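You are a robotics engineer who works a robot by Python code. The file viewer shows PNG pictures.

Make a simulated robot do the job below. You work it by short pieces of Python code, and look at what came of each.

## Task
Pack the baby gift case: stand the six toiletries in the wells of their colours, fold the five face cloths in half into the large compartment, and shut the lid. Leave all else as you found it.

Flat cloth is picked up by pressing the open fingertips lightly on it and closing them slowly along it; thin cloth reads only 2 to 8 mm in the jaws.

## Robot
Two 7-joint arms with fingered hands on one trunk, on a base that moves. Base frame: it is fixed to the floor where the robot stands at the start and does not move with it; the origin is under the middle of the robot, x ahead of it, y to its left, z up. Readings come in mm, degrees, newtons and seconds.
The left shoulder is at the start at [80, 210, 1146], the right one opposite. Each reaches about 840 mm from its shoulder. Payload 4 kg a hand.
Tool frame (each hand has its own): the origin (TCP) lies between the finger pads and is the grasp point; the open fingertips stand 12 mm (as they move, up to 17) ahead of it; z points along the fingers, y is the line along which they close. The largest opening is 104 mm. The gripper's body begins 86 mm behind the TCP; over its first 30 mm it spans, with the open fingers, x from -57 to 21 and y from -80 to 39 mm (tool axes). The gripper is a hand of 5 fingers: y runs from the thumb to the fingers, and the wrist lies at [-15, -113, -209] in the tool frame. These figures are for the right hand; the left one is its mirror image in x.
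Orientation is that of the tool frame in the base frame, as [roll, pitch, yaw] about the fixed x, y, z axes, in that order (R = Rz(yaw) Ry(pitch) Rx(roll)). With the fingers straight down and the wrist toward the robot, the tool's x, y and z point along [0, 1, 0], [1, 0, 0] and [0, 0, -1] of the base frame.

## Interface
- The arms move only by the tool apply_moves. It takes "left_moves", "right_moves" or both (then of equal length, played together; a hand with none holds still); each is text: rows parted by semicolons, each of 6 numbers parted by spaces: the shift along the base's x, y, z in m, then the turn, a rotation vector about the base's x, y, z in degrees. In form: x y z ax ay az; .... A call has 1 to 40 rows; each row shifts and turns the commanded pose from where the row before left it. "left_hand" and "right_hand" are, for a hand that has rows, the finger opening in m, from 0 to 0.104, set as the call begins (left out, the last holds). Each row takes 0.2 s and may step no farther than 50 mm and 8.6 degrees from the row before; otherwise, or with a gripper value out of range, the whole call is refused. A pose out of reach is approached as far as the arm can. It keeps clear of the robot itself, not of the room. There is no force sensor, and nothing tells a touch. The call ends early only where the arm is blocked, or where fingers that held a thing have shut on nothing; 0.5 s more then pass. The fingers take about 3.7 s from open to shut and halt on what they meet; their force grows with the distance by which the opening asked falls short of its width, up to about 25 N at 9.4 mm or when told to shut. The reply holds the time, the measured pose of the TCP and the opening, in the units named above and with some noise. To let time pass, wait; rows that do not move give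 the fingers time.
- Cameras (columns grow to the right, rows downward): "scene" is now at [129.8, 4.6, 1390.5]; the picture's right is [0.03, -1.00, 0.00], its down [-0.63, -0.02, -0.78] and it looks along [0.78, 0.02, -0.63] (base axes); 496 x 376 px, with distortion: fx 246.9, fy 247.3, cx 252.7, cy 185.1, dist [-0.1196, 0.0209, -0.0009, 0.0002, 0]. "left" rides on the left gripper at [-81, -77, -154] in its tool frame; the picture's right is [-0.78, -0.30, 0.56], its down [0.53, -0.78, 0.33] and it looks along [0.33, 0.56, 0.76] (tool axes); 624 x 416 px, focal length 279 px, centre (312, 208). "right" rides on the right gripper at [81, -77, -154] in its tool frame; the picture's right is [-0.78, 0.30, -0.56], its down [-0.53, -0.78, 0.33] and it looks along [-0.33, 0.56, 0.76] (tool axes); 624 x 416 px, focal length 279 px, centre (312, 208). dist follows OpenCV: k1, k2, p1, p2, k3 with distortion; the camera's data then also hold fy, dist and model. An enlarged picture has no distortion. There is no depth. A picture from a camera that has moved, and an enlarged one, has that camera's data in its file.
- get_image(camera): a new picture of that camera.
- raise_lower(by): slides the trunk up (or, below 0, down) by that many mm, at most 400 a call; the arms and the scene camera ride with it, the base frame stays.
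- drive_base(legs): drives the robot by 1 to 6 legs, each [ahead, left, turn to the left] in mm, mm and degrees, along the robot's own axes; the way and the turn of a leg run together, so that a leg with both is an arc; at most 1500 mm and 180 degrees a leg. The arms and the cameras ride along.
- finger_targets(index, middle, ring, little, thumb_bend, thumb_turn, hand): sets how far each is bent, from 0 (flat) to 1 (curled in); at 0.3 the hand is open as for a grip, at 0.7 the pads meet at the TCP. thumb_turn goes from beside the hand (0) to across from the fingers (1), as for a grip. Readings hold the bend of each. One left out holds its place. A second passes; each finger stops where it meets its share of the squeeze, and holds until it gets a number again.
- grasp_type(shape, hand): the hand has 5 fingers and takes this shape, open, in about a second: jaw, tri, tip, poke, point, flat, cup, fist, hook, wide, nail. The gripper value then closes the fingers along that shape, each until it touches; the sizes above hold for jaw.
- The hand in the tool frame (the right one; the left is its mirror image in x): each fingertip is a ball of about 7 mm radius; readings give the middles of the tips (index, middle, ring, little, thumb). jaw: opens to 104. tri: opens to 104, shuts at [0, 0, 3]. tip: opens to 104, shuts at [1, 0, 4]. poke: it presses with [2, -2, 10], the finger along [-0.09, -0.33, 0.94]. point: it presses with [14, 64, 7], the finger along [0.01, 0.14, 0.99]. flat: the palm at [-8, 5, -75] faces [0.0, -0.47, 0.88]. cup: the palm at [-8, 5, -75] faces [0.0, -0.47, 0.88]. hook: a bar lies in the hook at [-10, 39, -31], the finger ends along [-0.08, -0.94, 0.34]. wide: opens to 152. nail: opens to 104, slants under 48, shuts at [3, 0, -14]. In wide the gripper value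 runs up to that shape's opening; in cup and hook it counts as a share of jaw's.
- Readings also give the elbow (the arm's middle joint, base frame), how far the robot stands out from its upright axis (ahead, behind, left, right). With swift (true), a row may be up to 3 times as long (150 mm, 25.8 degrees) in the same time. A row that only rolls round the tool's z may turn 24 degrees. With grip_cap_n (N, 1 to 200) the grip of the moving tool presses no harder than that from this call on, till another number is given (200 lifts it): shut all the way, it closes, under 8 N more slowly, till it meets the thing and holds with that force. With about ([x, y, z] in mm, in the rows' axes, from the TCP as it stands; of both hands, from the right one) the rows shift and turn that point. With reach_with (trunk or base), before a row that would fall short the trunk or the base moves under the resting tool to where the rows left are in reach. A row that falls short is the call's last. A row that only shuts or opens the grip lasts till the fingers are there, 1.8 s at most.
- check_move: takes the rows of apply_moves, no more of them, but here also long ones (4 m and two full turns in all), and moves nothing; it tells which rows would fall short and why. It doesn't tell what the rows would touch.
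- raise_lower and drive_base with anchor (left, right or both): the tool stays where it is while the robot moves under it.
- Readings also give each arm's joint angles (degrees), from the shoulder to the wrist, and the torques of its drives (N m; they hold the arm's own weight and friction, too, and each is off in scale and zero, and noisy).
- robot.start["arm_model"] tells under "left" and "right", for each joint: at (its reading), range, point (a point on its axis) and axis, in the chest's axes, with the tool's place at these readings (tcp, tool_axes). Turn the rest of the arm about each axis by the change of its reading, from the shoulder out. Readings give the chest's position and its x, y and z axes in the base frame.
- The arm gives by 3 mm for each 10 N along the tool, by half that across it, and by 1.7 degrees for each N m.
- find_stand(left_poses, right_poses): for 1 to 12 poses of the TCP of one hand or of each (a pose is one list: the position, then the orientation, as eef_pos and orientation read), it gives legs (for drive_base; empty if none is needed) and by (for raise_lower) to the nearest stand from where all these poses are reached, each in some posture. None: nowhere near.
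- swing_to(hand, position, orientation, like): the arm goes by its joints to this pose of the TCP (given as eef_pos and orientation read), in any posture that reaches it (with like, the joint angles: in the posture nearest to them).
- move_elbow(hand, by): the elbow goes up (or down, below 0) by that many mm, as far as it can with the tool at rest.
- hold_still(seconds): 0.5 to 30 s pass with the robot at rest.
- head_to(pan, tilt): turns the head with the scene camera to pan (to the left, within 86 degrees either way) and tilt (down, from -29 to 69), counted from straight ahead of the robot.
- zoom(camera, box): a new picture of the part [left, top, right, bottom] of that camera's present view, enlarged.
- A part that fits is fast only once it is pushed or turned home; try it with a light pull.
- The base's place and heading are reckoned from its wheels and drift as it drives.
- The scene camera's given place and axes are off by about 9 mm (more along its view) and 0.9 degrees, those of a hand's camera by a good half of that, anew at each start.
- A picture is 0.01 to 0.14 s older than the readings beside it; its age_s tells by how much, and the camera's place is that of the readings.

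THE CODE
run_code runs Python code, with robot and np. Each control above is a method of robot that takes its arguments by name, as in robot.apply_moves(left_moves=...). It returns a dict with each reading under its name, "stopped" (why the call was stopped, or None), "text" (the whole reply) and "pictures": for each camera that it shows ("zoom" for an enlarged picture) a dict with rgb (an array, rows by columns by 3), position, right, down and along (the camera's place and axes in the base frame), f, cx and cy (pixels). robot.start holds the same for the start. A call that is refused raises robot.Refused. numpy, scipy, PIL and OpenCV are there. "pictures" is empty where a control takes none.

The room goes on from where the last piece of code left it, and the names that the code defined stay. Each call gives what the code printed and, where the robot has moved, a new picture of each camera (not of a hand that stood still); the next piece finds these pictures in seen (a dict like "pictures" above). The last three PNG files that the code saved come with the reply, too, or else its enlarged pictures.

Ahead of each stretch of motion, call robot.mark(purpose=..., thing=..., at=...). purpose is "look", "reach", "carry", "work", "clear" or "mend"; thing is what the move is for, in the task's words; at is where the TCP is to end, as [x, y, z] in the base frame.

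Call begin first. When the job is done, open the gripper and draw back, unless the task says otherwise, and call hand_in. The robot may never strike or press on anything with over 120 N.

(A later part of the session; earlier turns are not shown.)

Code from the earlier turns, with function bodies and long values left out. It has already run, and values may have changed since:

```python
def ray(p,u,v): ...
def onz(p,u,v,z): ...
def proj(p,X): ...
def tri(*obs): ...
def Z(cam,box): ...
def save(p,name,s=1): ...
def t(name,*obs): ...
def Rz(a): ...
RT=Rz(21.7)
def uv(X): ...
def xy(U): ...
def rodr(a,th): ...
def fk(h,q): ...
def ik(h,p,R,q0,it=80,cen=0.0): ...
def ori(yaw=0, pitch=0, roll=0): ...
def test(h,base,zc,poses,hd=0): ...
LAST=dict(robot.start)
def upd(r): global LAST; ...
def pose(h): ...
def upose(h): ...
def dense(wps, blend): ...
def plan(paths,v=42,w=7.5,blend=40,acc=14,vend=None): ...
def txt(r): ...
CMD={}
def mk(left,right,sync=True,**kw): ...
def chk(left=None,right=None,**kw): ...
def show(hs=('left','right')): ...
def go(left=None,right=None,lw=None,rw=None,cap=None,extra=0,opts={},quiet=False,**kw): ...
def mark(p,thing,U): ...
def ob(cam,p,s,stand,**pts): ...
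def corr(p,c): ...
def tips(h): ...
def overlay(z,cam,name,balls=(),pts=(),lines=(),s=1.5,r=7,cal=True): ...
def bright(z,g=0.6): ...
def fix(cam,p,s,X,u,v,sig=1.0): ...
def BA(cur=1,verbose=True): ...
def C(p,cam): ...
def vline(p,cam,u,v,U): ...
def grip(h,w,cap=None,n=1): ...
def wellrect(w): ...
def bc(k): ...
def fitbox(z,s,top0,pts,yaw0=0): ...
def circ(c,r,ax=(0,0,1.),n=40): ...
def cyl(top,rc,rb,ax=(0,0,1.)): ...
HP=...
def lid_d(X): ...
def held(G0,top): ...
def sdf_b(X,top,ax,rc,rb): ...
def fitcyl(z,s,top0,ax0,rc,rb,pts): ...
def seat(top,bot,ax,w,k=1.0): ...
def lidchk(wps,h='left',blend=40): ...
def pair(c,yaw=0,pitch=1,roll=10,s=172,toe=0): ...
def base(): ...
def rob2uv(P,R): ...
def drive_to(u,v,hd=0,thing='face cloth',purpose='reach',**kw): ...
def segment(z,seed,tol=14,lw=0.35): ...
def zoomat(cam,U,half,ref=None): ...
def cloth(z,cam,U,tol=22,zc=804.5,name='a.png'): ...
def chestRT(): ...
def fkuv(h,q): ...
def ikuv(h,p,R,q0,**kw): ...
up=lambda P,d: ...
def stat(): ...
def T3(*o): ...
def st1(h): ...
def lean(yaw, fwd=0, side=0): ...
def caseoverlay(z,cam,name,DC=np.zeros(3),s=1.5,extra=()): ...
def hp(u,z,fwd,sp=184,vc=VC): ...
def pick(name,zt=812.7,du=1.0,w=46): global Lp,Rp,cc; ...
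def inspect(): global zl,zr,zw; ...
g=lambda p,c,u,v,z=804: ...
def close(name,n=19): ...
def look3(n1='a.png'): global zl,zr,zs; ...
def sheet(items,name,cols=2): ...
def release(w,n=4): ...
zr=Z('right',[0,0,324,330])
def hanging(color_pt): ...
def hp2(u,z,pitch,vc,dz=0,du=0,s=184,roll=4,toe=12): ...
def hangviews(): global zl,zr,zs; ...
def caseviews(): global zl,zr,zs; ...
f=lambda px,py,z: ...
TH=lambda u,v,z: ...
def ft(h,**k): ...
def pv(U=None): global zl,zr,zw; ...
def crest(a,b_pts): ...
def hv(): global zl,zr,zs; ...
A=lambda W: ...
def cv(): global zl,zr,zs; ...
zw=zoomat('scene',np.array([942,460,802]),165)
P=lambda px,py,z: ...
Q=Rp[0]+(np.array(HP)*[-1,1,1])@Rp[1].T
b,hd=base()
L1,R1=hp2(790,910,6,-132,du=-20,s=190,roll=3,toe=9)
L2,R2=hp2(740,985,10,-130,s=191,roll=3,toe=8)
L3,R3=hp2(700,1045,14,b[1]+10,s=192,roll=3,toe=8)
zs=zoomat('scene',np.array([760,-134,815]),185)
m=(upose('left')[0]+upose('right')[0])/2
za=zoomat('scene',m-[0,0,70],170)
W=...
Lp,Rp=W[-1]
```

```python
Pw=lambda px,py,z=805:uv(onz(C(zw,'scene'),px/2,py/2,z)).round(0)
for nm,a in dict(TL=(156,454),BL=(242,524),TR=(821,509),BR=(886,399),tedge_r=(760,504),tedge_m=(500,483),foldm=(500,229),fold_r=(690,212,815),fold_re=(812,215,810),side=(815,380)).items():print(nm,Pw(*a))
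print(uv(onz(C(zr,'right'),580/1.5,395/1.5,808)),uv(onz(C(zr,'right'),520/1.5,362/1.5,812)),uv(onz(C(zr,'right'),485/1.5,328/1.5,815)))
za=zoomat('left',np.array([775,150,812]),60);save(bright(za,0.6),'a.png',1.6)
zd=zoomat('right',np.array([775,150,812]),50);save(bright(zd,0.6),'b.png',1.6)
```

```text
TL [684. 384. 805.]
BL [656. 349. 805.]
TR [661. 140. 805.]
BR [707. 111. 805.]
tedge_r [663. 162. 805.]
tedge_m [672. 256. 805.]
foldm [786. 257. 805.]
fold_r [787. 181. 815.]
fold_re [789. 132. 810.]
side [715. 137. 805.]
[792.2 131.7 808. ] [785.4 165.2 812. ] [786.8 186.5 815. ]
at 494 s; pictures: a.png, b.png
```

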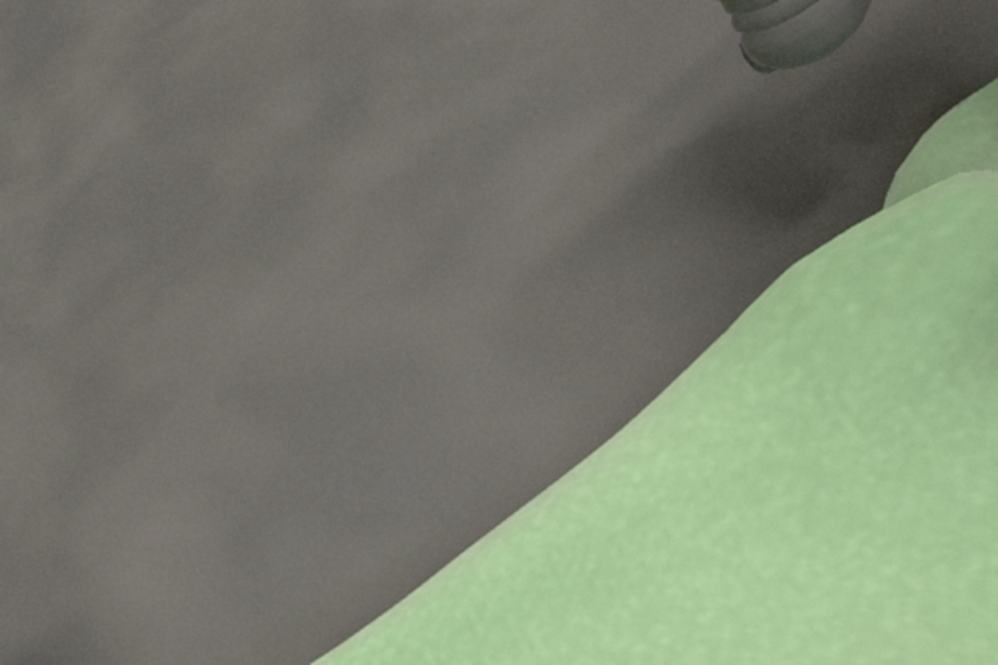

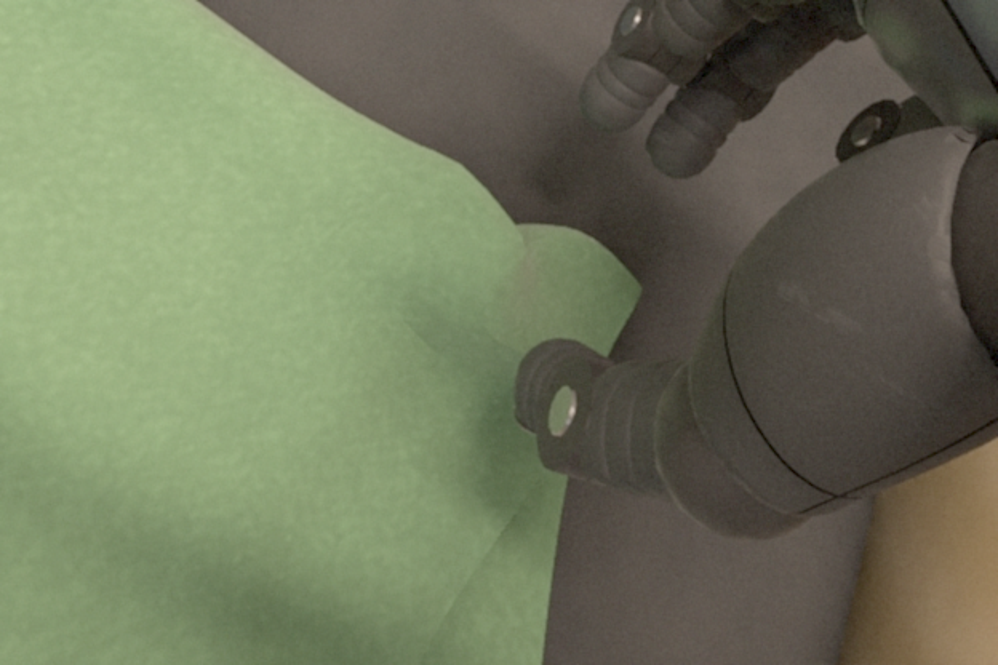

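```python
go(left=[Lp],lw=38,rw=None,v=2,extra=4,quiet=True,sync=False)
Lq=(np.array([719,334,813.7]),ori(-15,0.8,-2));Rq=(np.array([698,170,813.1]),ori(9,2.4,3))
print(np.linalg.norm(Lq[0]+Lq[1]@[-81,-77,-154]-Rq[0]-Rq[1]@[81,-77,-154]))
Lq=(Lq[0]+[0,3,0],ori(-17,0.8,-3));Rq=(Rq[0]-[0,3,0],ori(10,2.4,3))
print(np.linalg.norm(Lq[0]+Lq[1]@[-81,-77,-154]-Rq[0]-Rq[1]@[81,-77,-154]))
cr=upose('right')
mark('mend','green face cloth (take its top edge)',Lq[0])
go(left=[up(Lp,[-2,0,26]),up(Lq,[6,0,26]),up(Lq,[0,0,12])],right=[up(cr,[-20,0,0]),up(Rq,[6,0,26]),up(Rq,[0,0,12])],v=14,quiet=True)
pv(np.array([715,255,810]))
```

```text
55.663115359428936
68.70426415651451
at 498 s; pictures: scene, right, left, a.png, b.png, c.png
```

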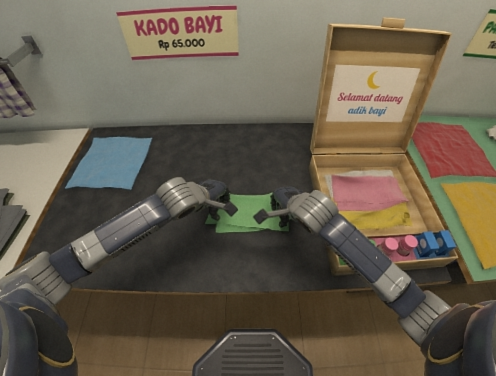

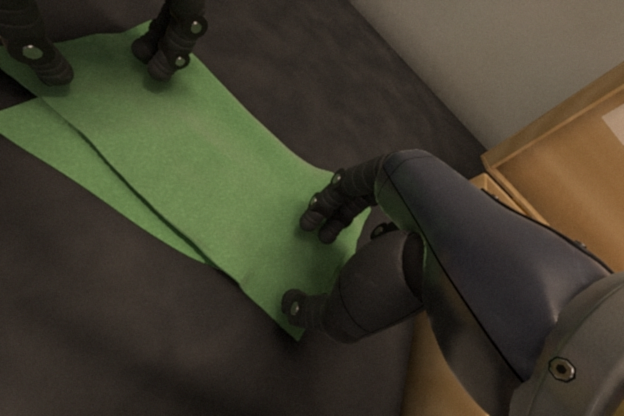

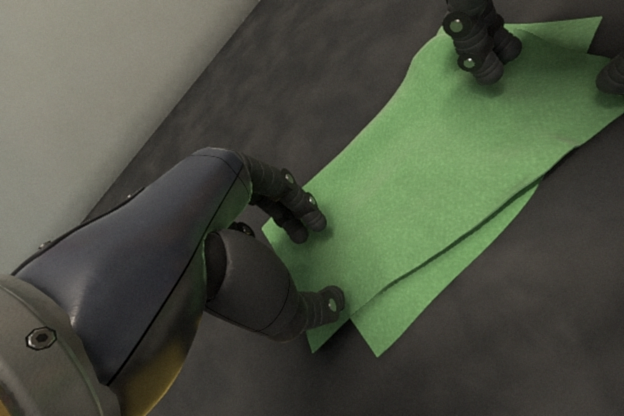

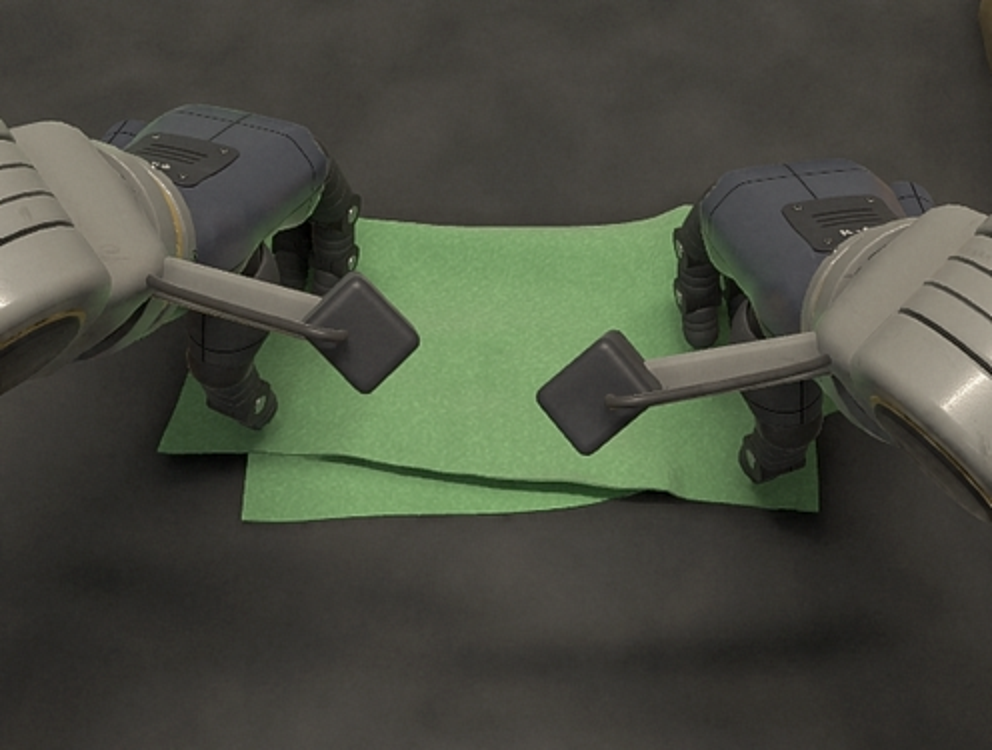

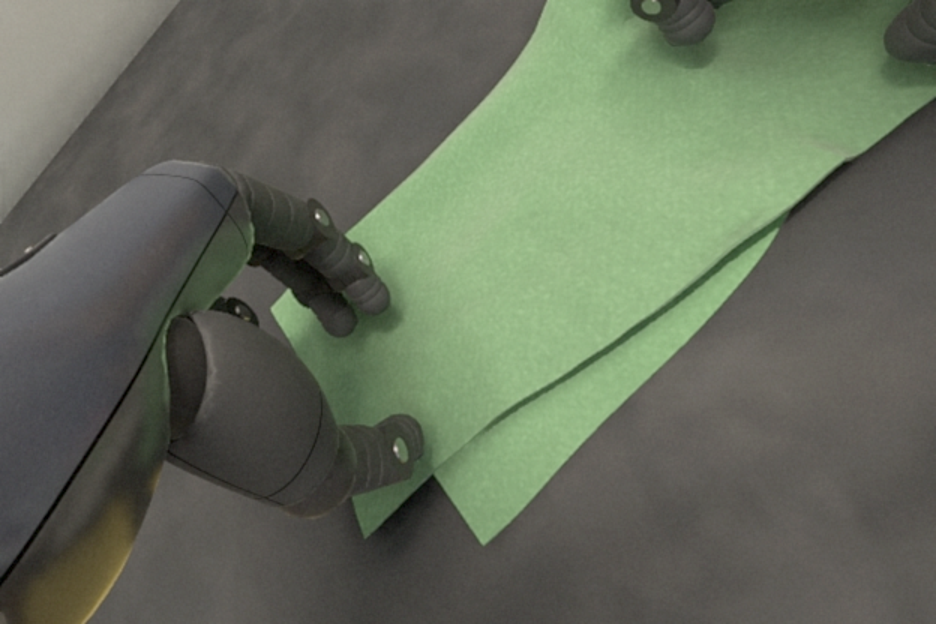

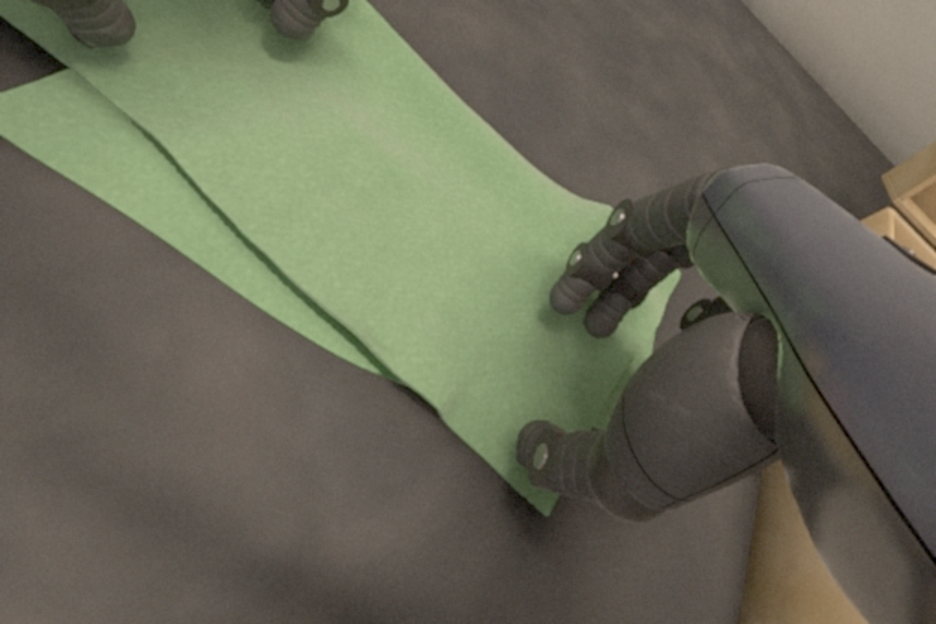

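```python
go(left=[Lq],right=[Rq],v=5,vend=3,extra=1,quiet=True,sync=False);stat()
print([uv(t).round(1) for t in tips('left')[[0,1,4]]],[uv(t).round(1) for t in tips('right')[[0,1,4]]])
def shut(yl,yr,dl,dr,n=8,dz=0,tot=13,cap=15):
    a={}
    for h,y,d in(('left',yl,dl),('right',yr,dr)):
        rows=np.zeros((tot,6));e=RT@(Rz(y)@np.array([d/n,0,0])+[0,0,dz/n])/1000;rows[:n,:3]=e
        a[h+'_moves']=txt(rows);a[h+'_hand']=0.0;CMD[h]=(CMD[h][0]+n*1000*e,CMD[h][1])
    r=upd(robot.apply_moves(grip_cap_n=cap,**a));stat();print(np.array(LAST['left_fingertips'])[[0,1,4]].tolist(),np.array(LAST['right_fingertips'])[[0,1,4]].tolist())
ok=all(0.3<pose(h)[0][2]-CMD[h][0][2]<2.2 for h in('left','right'));print(ok)
if ok:
    mark('work','green face cloth (pinch its top edge)',Lq[0]-[20,0,0])
    shut(-17,10,-21,-21,dz=-0.3)
pv(np.array([700,255,810]))
```

```text
left cmd-z 813.7 z 814.2 w 37.0 tips z [811.  809.7 810.5] tq [-0.18, 6.84, 5.73, 2.67, -0.28, 0.59, 0.05]
right cmd-z 813.1 z 813.8 w 40.1 tips z [811.  810.  809.7] tq [-0.39, 5.88, 3.18, 5.78, -0.27, 0.19, 0.03]
[array([742.4, 321.8, 811. ]), array([747.3, 338.6, 809.7]), array([692.8, 344.8, 810.5])] [array([722.8, 180.6, 811. ]), array([725.8, 162.9, 810. ]), array([670.1, 162.3, 809.7])]
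True
left cmd-z 813.4 z 815.4 w 0.0 tips z [813.  809.1 810.9] tq [0.72, 5.43, 3.88, 1.76, -0.12, -0.15, -0.05]
right cmd-z 812.8 z 813.9 w 0.0 tips z [809.6 810.3 810.3] tq [1.21, 5.12, 3.09, 5.01, -0.73, -0.49, -0.14]
[[-9.1, -0.5, 2.8], [5.1, 7.8, 6.2], [-0.1, -4.5, 4.4]] [[9.0, 4.8, 5.0], [-9.5, 5.8, 3.3], [1.0, -8.5, 3.3]]
at 502 s; pictures: scene, right, left, a.png, b.png, c.png
```

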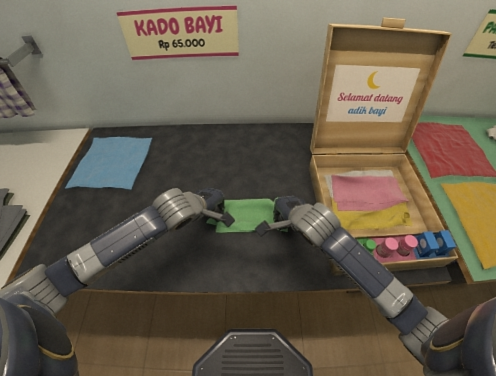

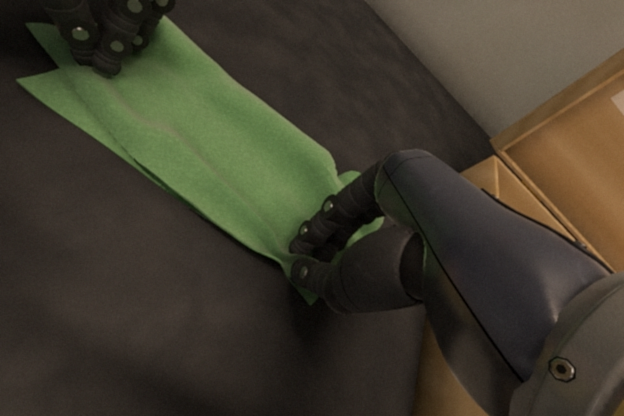

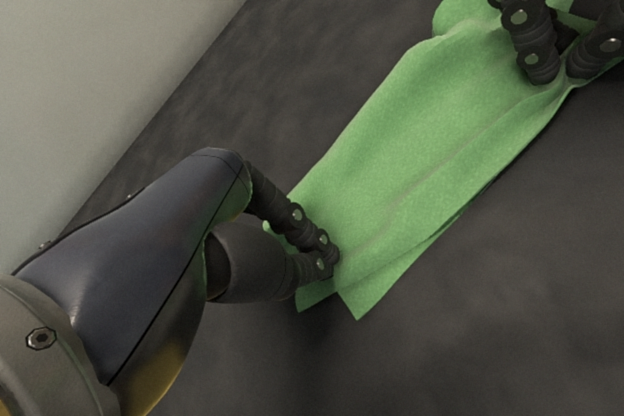

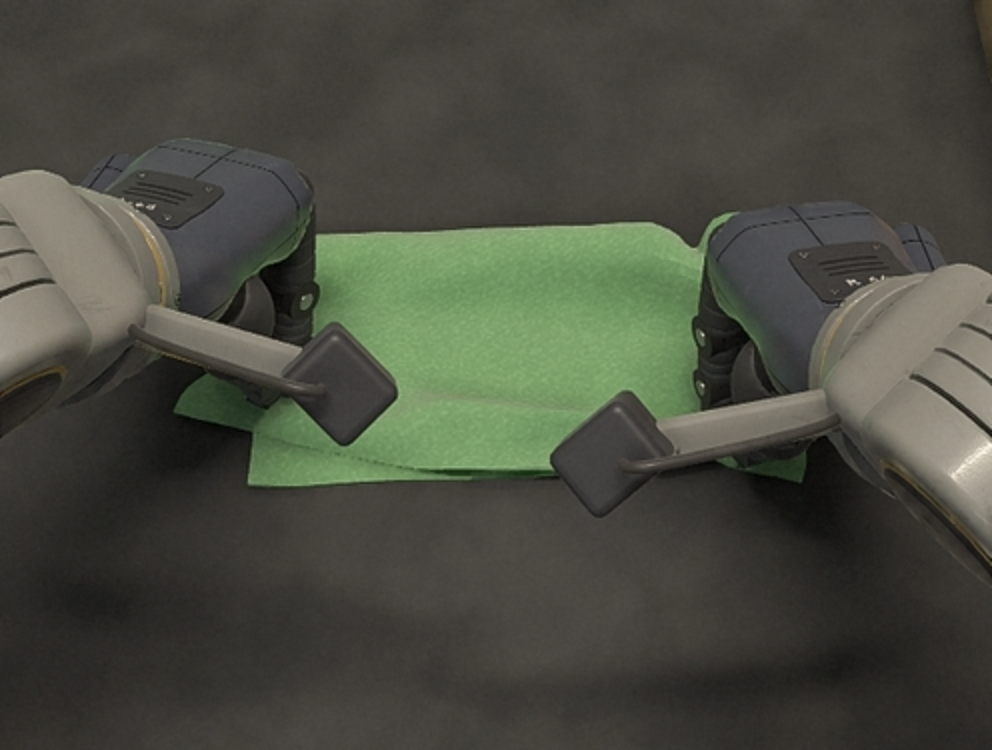

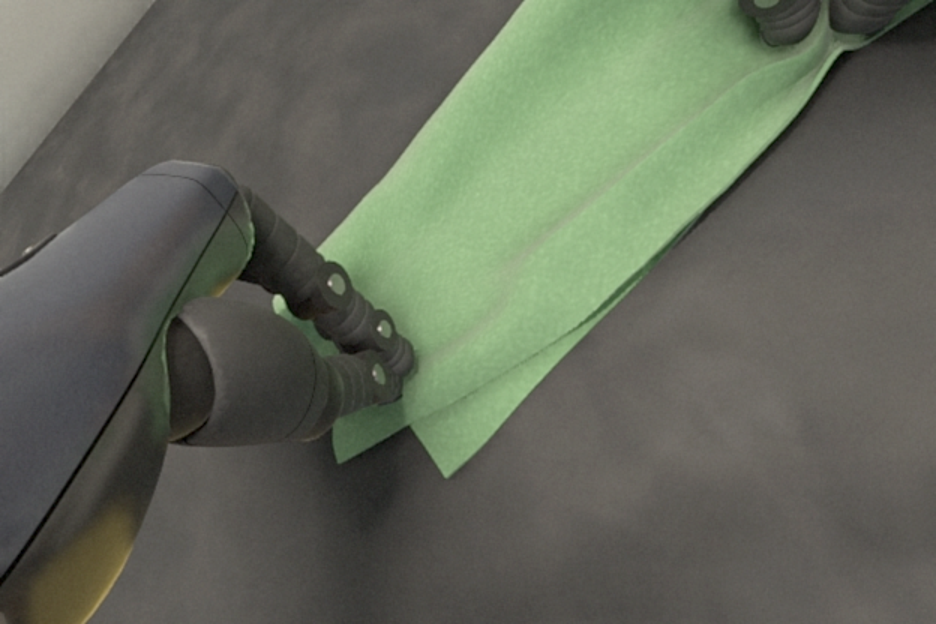

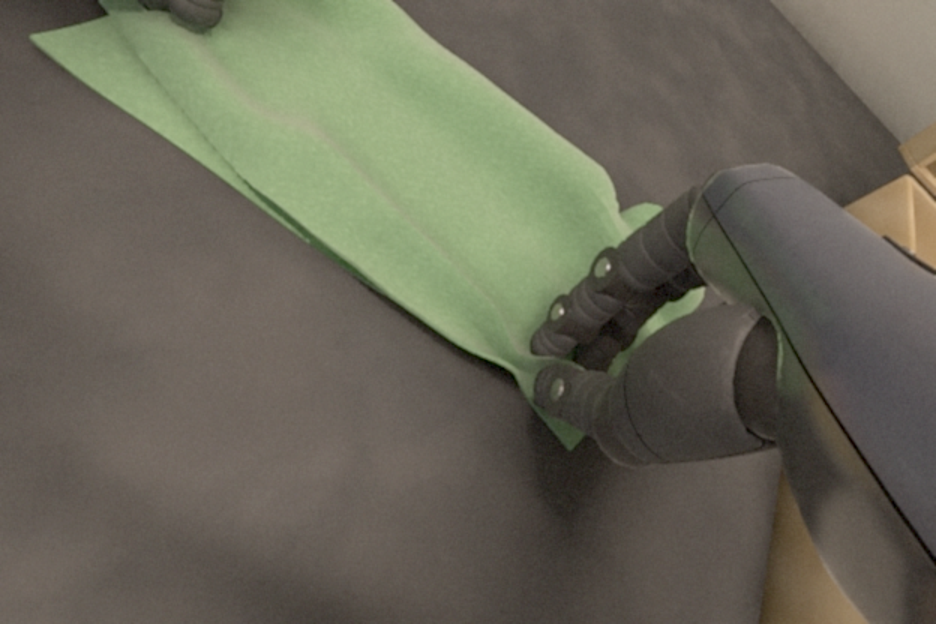

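```python
cl,cr=upose('left'),upose('right')
go(left=[up(cl,[2,0,30])],right=[up(cr,[2,0,30])],v=6,quiet=True);stat()
print(np.array(LAST['left_fingertips'])[[0,1,4]].tolist(),np.array(LAST['right_fingertips'])[[0,1,4]].tolist())
pv(np.array([700,255,810]))
```

```text
left cmd-z 845.4 z 843.9 w 0.0 tips z [841.6 838.  839.4] tq [0.94, 7.01, 6.47, 2.58, -0.65, 0.45, -0.02]
right cmd-z 843.9 z 843.6 w 0.0 tips z [839.3 840.  840.4] tq [1.29, 5.77, 3.09, 5.87, -0.67, 0.04, -0.1]
[[-9.1, -0.5, 2.8], [6.1, 7.7, 5.7], [-0.1, -4.5, 4.4]] [[9.0, 4.8, 5.0], [-9.7, 6.2, 3.3], [0.7, -6.6, 3.0]]
at 504 s; pictures: scene, right, left, a.png, b.png, c.png
```

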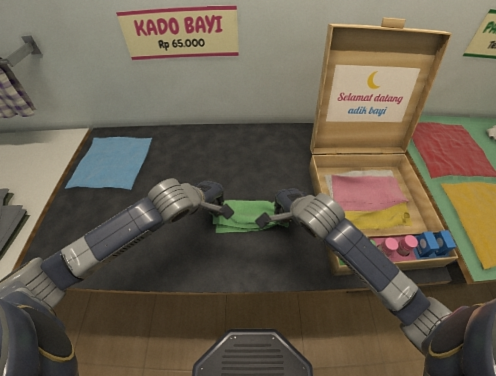

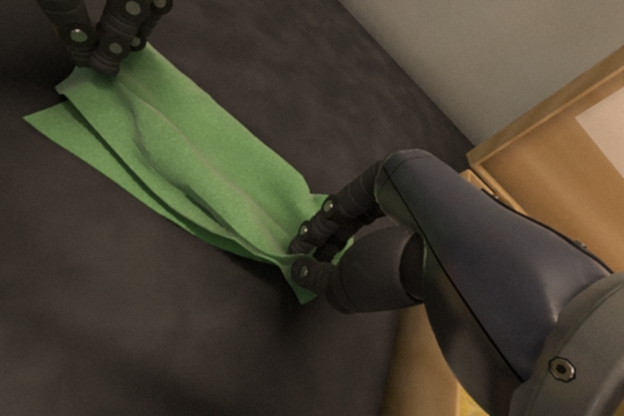

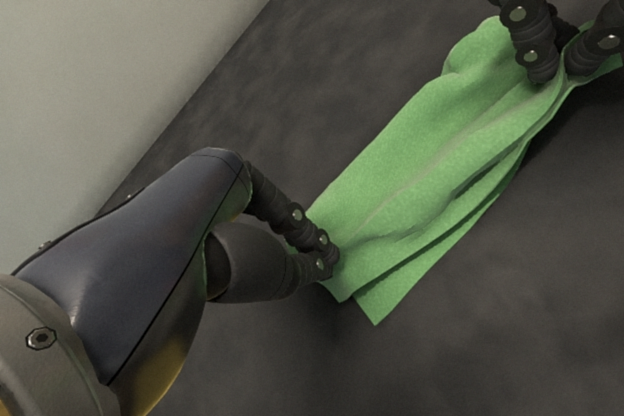

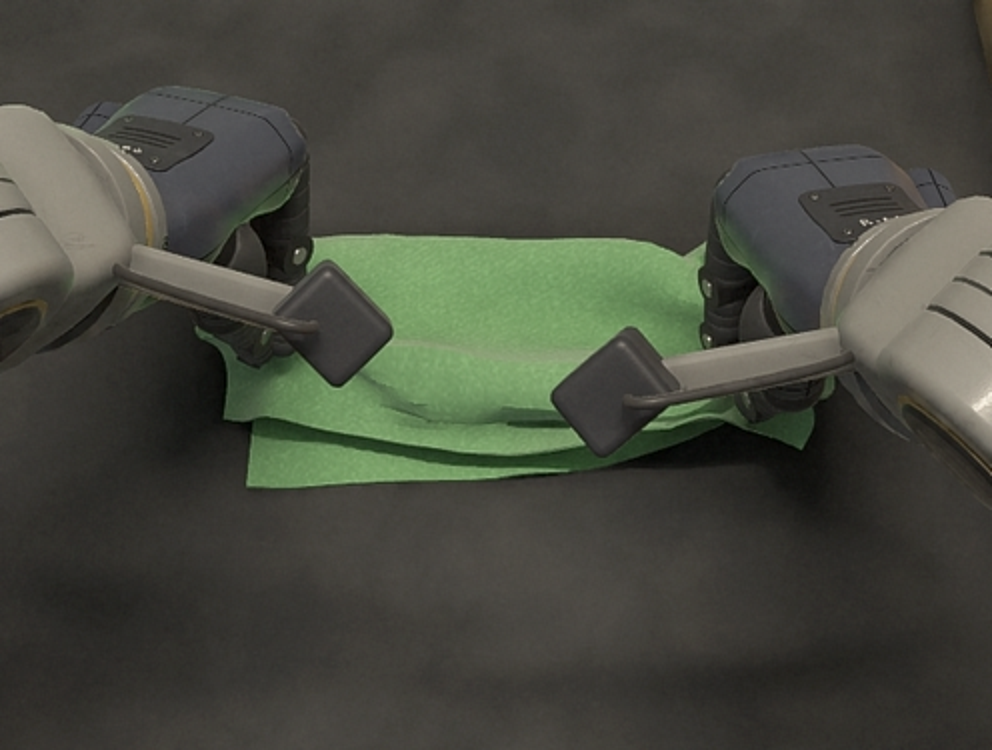

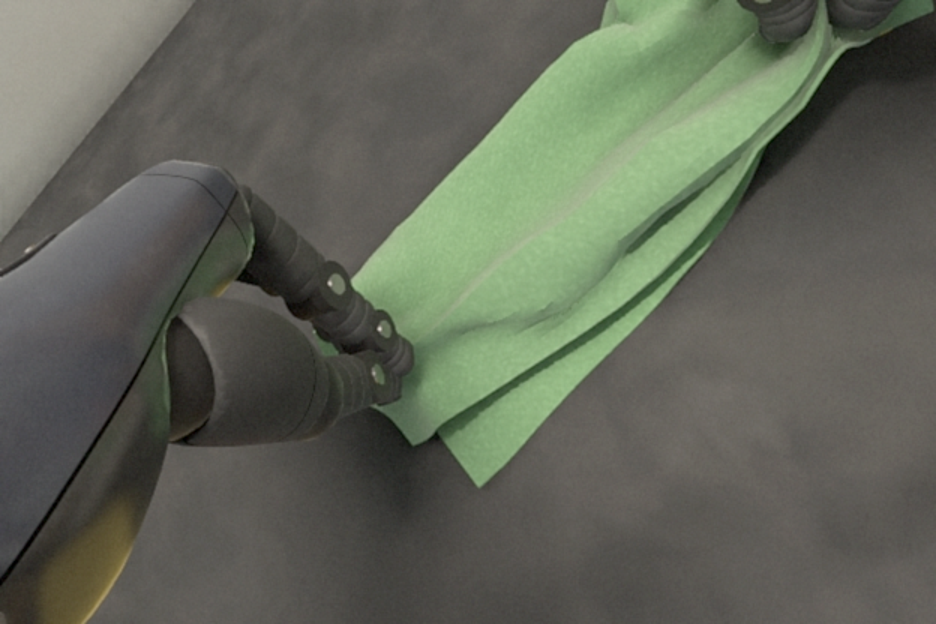

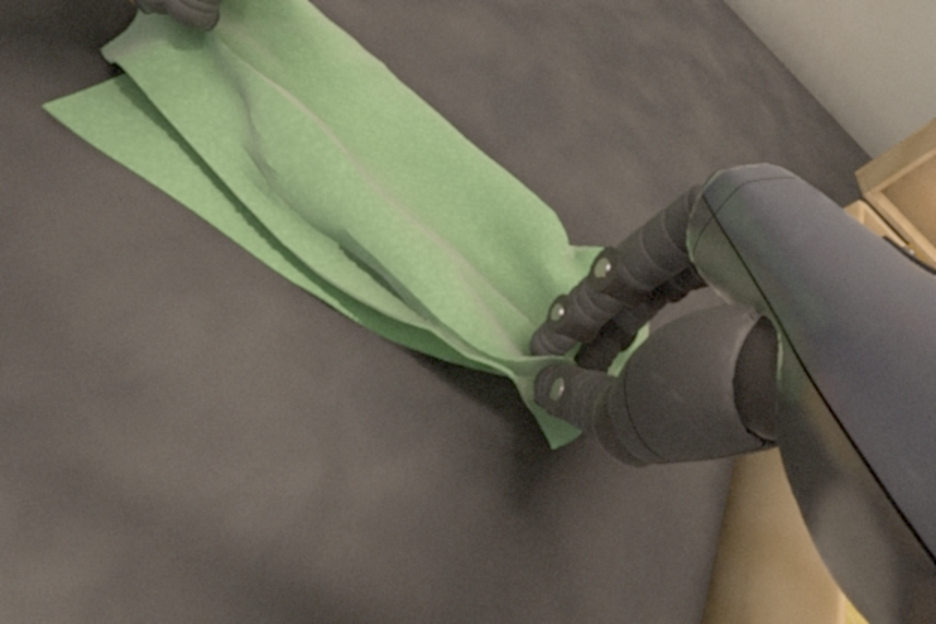

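```python
W=[hp2(705,920,6,254,du=12,s=178,roll=4,toe=13),hp2(715,1030,14,252,du=4,s=179,roll=4,toe=13),hp2(705,1118,22,250,s=180,roll=4,toe=13)]
mark('carry','green face cloth',W[-1][0][0])
go(left=[w[0] for w in W],right=[w[1] for w in W],v=17,vend=4,extra=2)
m=(upose('left')[0]+upose('right')[0])/2
zs=zoomat('scene',m-[0,0,110],190);save(bright(zs,0.8),'a.png',2)
zl=Z('left',[290,30,624,416]);zr=Z('right',[0,30,334,416]);save(bright(zl,0.6),'b.png',1.5);save(bright(zr,0.55),'c.png',1.5)
```

```text
left uvz [ 705.8  340.1 1117.7] z [0.35, -0.15, -0.92] y [0.91, -0.19, 0.38] w 0.0 q [42.0, 70.0, -63.0, 126.0, 38.0, -87.0, 53.0] elb [ 497.  657. 1105.]
right uvz [ 704.9  159.9 1117.9] z [0.35, 0.15, -0.92] y [0.91, 0.19, 0.37] w 0.0 q [34.0, 60.0, -54.0, 126.0, 31.0, -94.0, 44.0] elb [ 507. -120. 1057.]
at 510 s; pictures: scene, right, left, a.png, b.png, c.png
```

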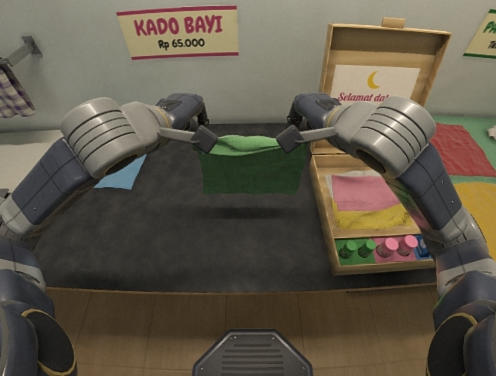

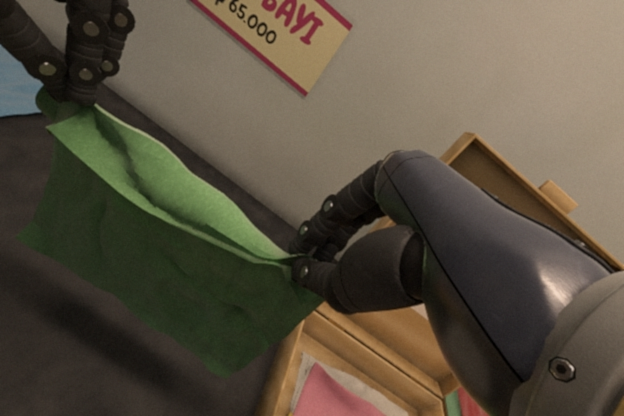

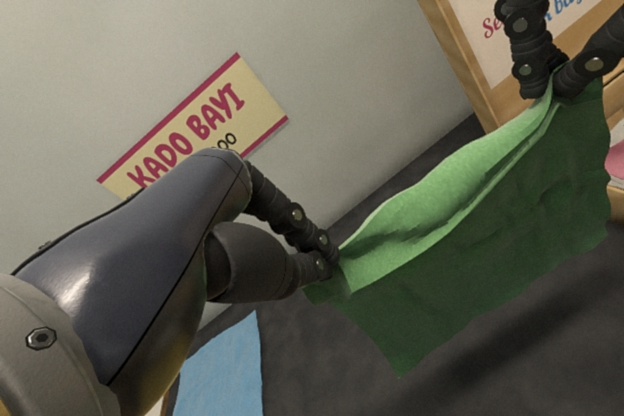

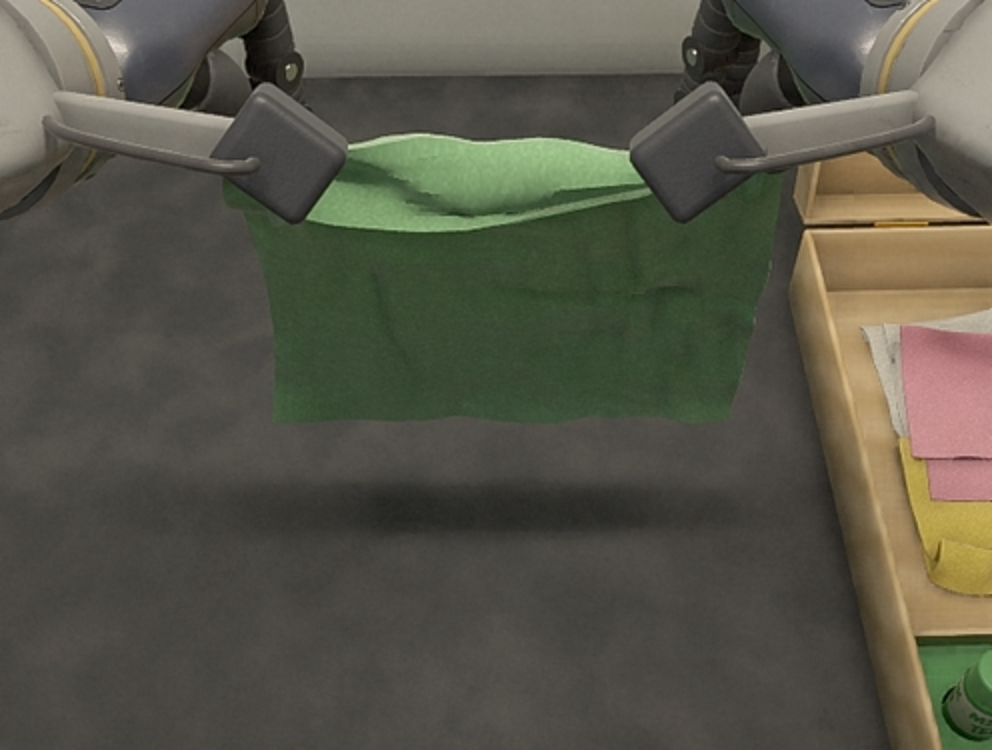

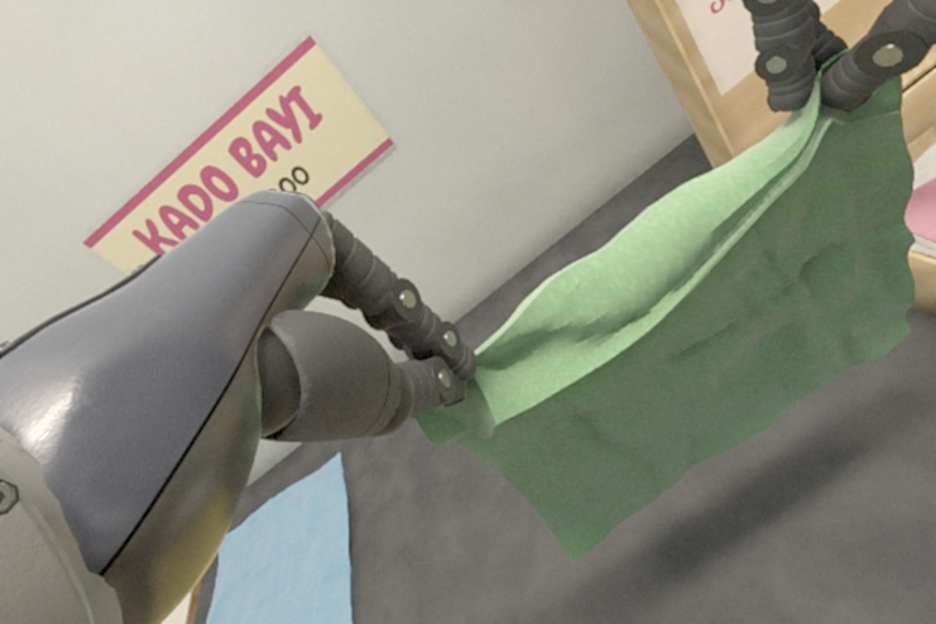

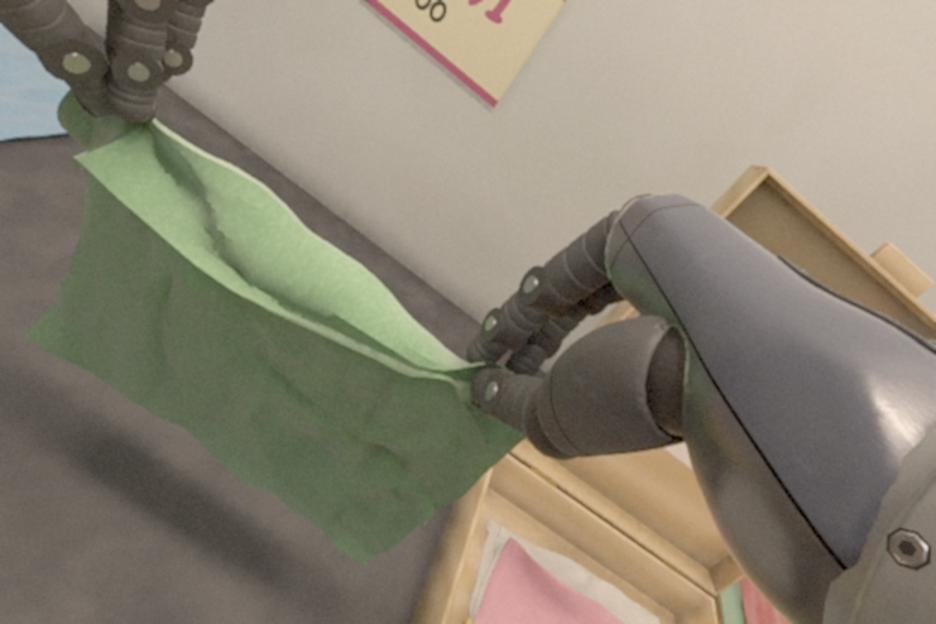

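```python
show();print(base())
hv()
print(T3((zs,'scene',2,273,420),(zl,'left',1.5,576,562),(zr,'right',1.5,27,337)))
print(T3((zs,'scene',2,729,421),(zl,'left',1.5,908,330),(zr,'right',1.5,366,561)))
```

```text
left uvz [ 705.8  340.1 1117.7] z [0.35, -0.15, -0.92] y [0.91, -0.19, 0.38] w 0.0 q [42.0, 70.0, -63.0, 126.0, 38.0, -87.0, 53.0] elb [ 497.  657. 1105.]
right uvz [ 704.9  159.9 1117.9] z [0.35, 0.15, -0.92] y [0.91, 0.19, 0.37] w 0.0 q [34.0, 60.0, -54.0, 126.0, 31.0, -94.0, 44.0] elb [ 507. -120. 1057.]
(array([222.4, 248.1,   0. ]), 0.3000000000000007)
(array([ 670.8,  336.6, 1016.7]), [12.6, 14.8, 14.3])
(array([ 674.3,  164.1, 1012.4]), [11.9, 13.4, 14.3])
at 510 s; pictures: a.png, b.png, c.png
```

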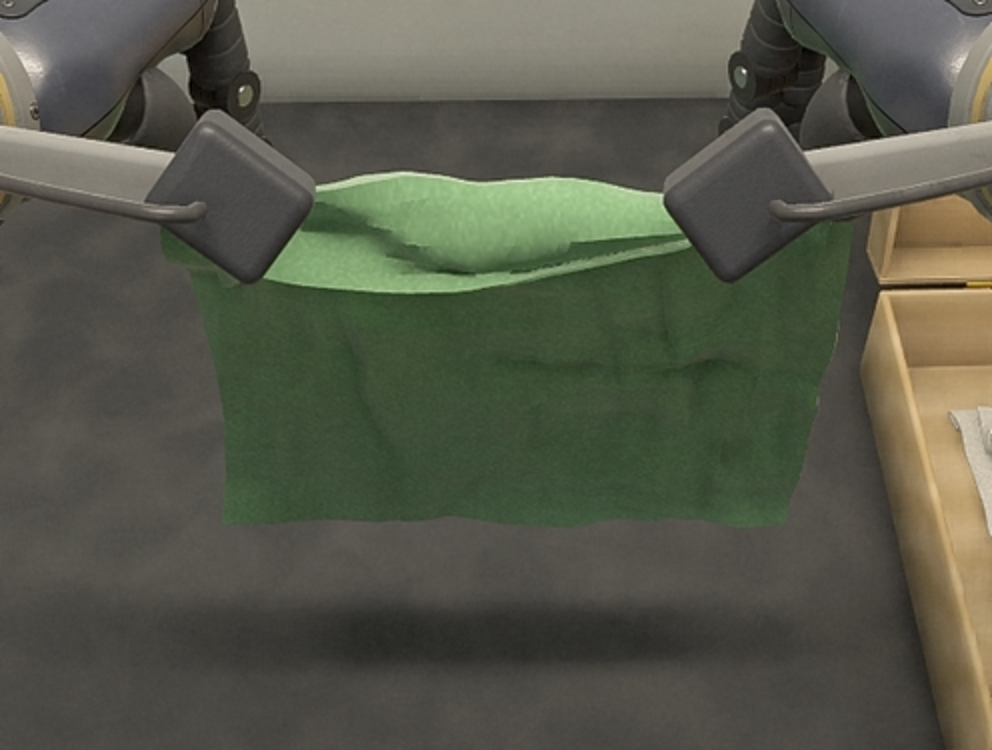

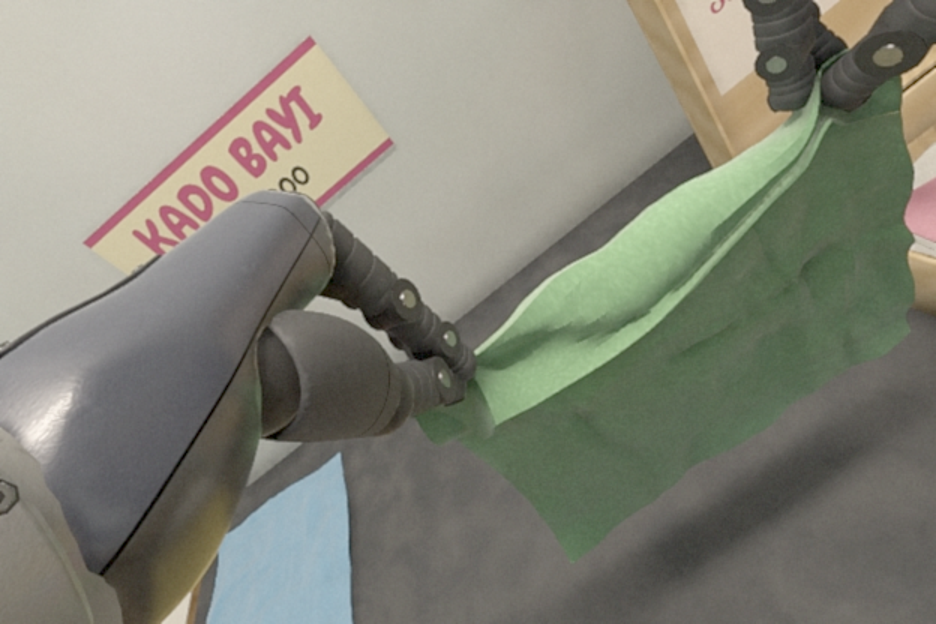

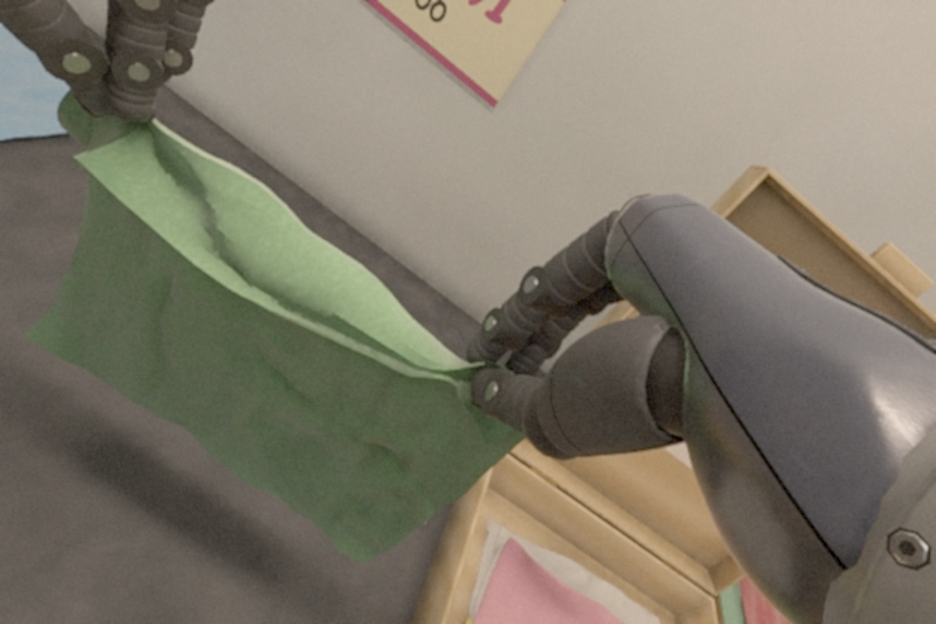

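```python
print(T3((zs,'scene',2,223,523),(zl,'left',1.5,576,562),(zr,'right',1.5,27,337)))
print(T3((zs,'scene',2,788,523),(zl,'left',1.5,908,330),(zr,'right',1.5,366,561)))
print('flap left corner',T3((zl,'left',1.5,497,424),(zr,'right',1.5,77,158)))
print(LAST['left_fingertips'],LAST['right_fingertips'])
```

```text
(array([705.6, 371.5, 924.2]), [1.4, 1.2, 0.2])
(array([710.5, 128.2, 918.1]), [1.5, 0.8, 2.0])
flap left corner (array([ 689.9,  335.6, 1090.1]), [0.1, 0.1])
[[-7.9, -1.8, 2.6], [6.1, 7.7, 5.7], [24.7, -4.3, -65.8], [36.2, -5.6, -70.1], [1.3, -5.0, 4.7]] [[9.0, 4.8, 5.0], [-9.7, 6.2, 3.3], [-25.2, -4.2, -65.8], [-37.0, -5.1, -70.5], [0.7, -6.6, 3.0]]
at 510 s; pictures: none, as the robot has not moved
```

```python
drive_to(226,-134,0,'green face cloth','carry')
show()
zs=Z('scene',[165,110,345,260]);save(bright(zs,0.9),'a.png',2)
zl=Z('left',[270,20,624,416]);zr=Z('right',[0,20,354,416]);save(bright(zl,0.8),'b.png',1.5);save(bright(zr,0.7),'c.png',1.5)
```

```text
base (array([ 225.1, -135.3,    0. ]), 0.10000000000000142) None
left uvz [ 706.8  -39.3 1117.7] z [0.35, -0.15, -0.92] y [0.91, -0.18, 0.38] w 0.0 q [42.0, 70.0, -63.0, 126.0, 38.0, -87.0, 53.0] elb [ 498.  275. 1104.]
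right uvz [ 706.3 -219.7 1117.8] z [0.35, 0.15, -0.93] y [0.91, 0.19, 0.37] w 0.0 q [34.0, 60.0, -54.0, 126.0, 31.0, -94.0, 44.0] elb [ 508. -501. 1057.]
at 513 s; pictures: scene, right, left, a.png, b.png, c.png
```

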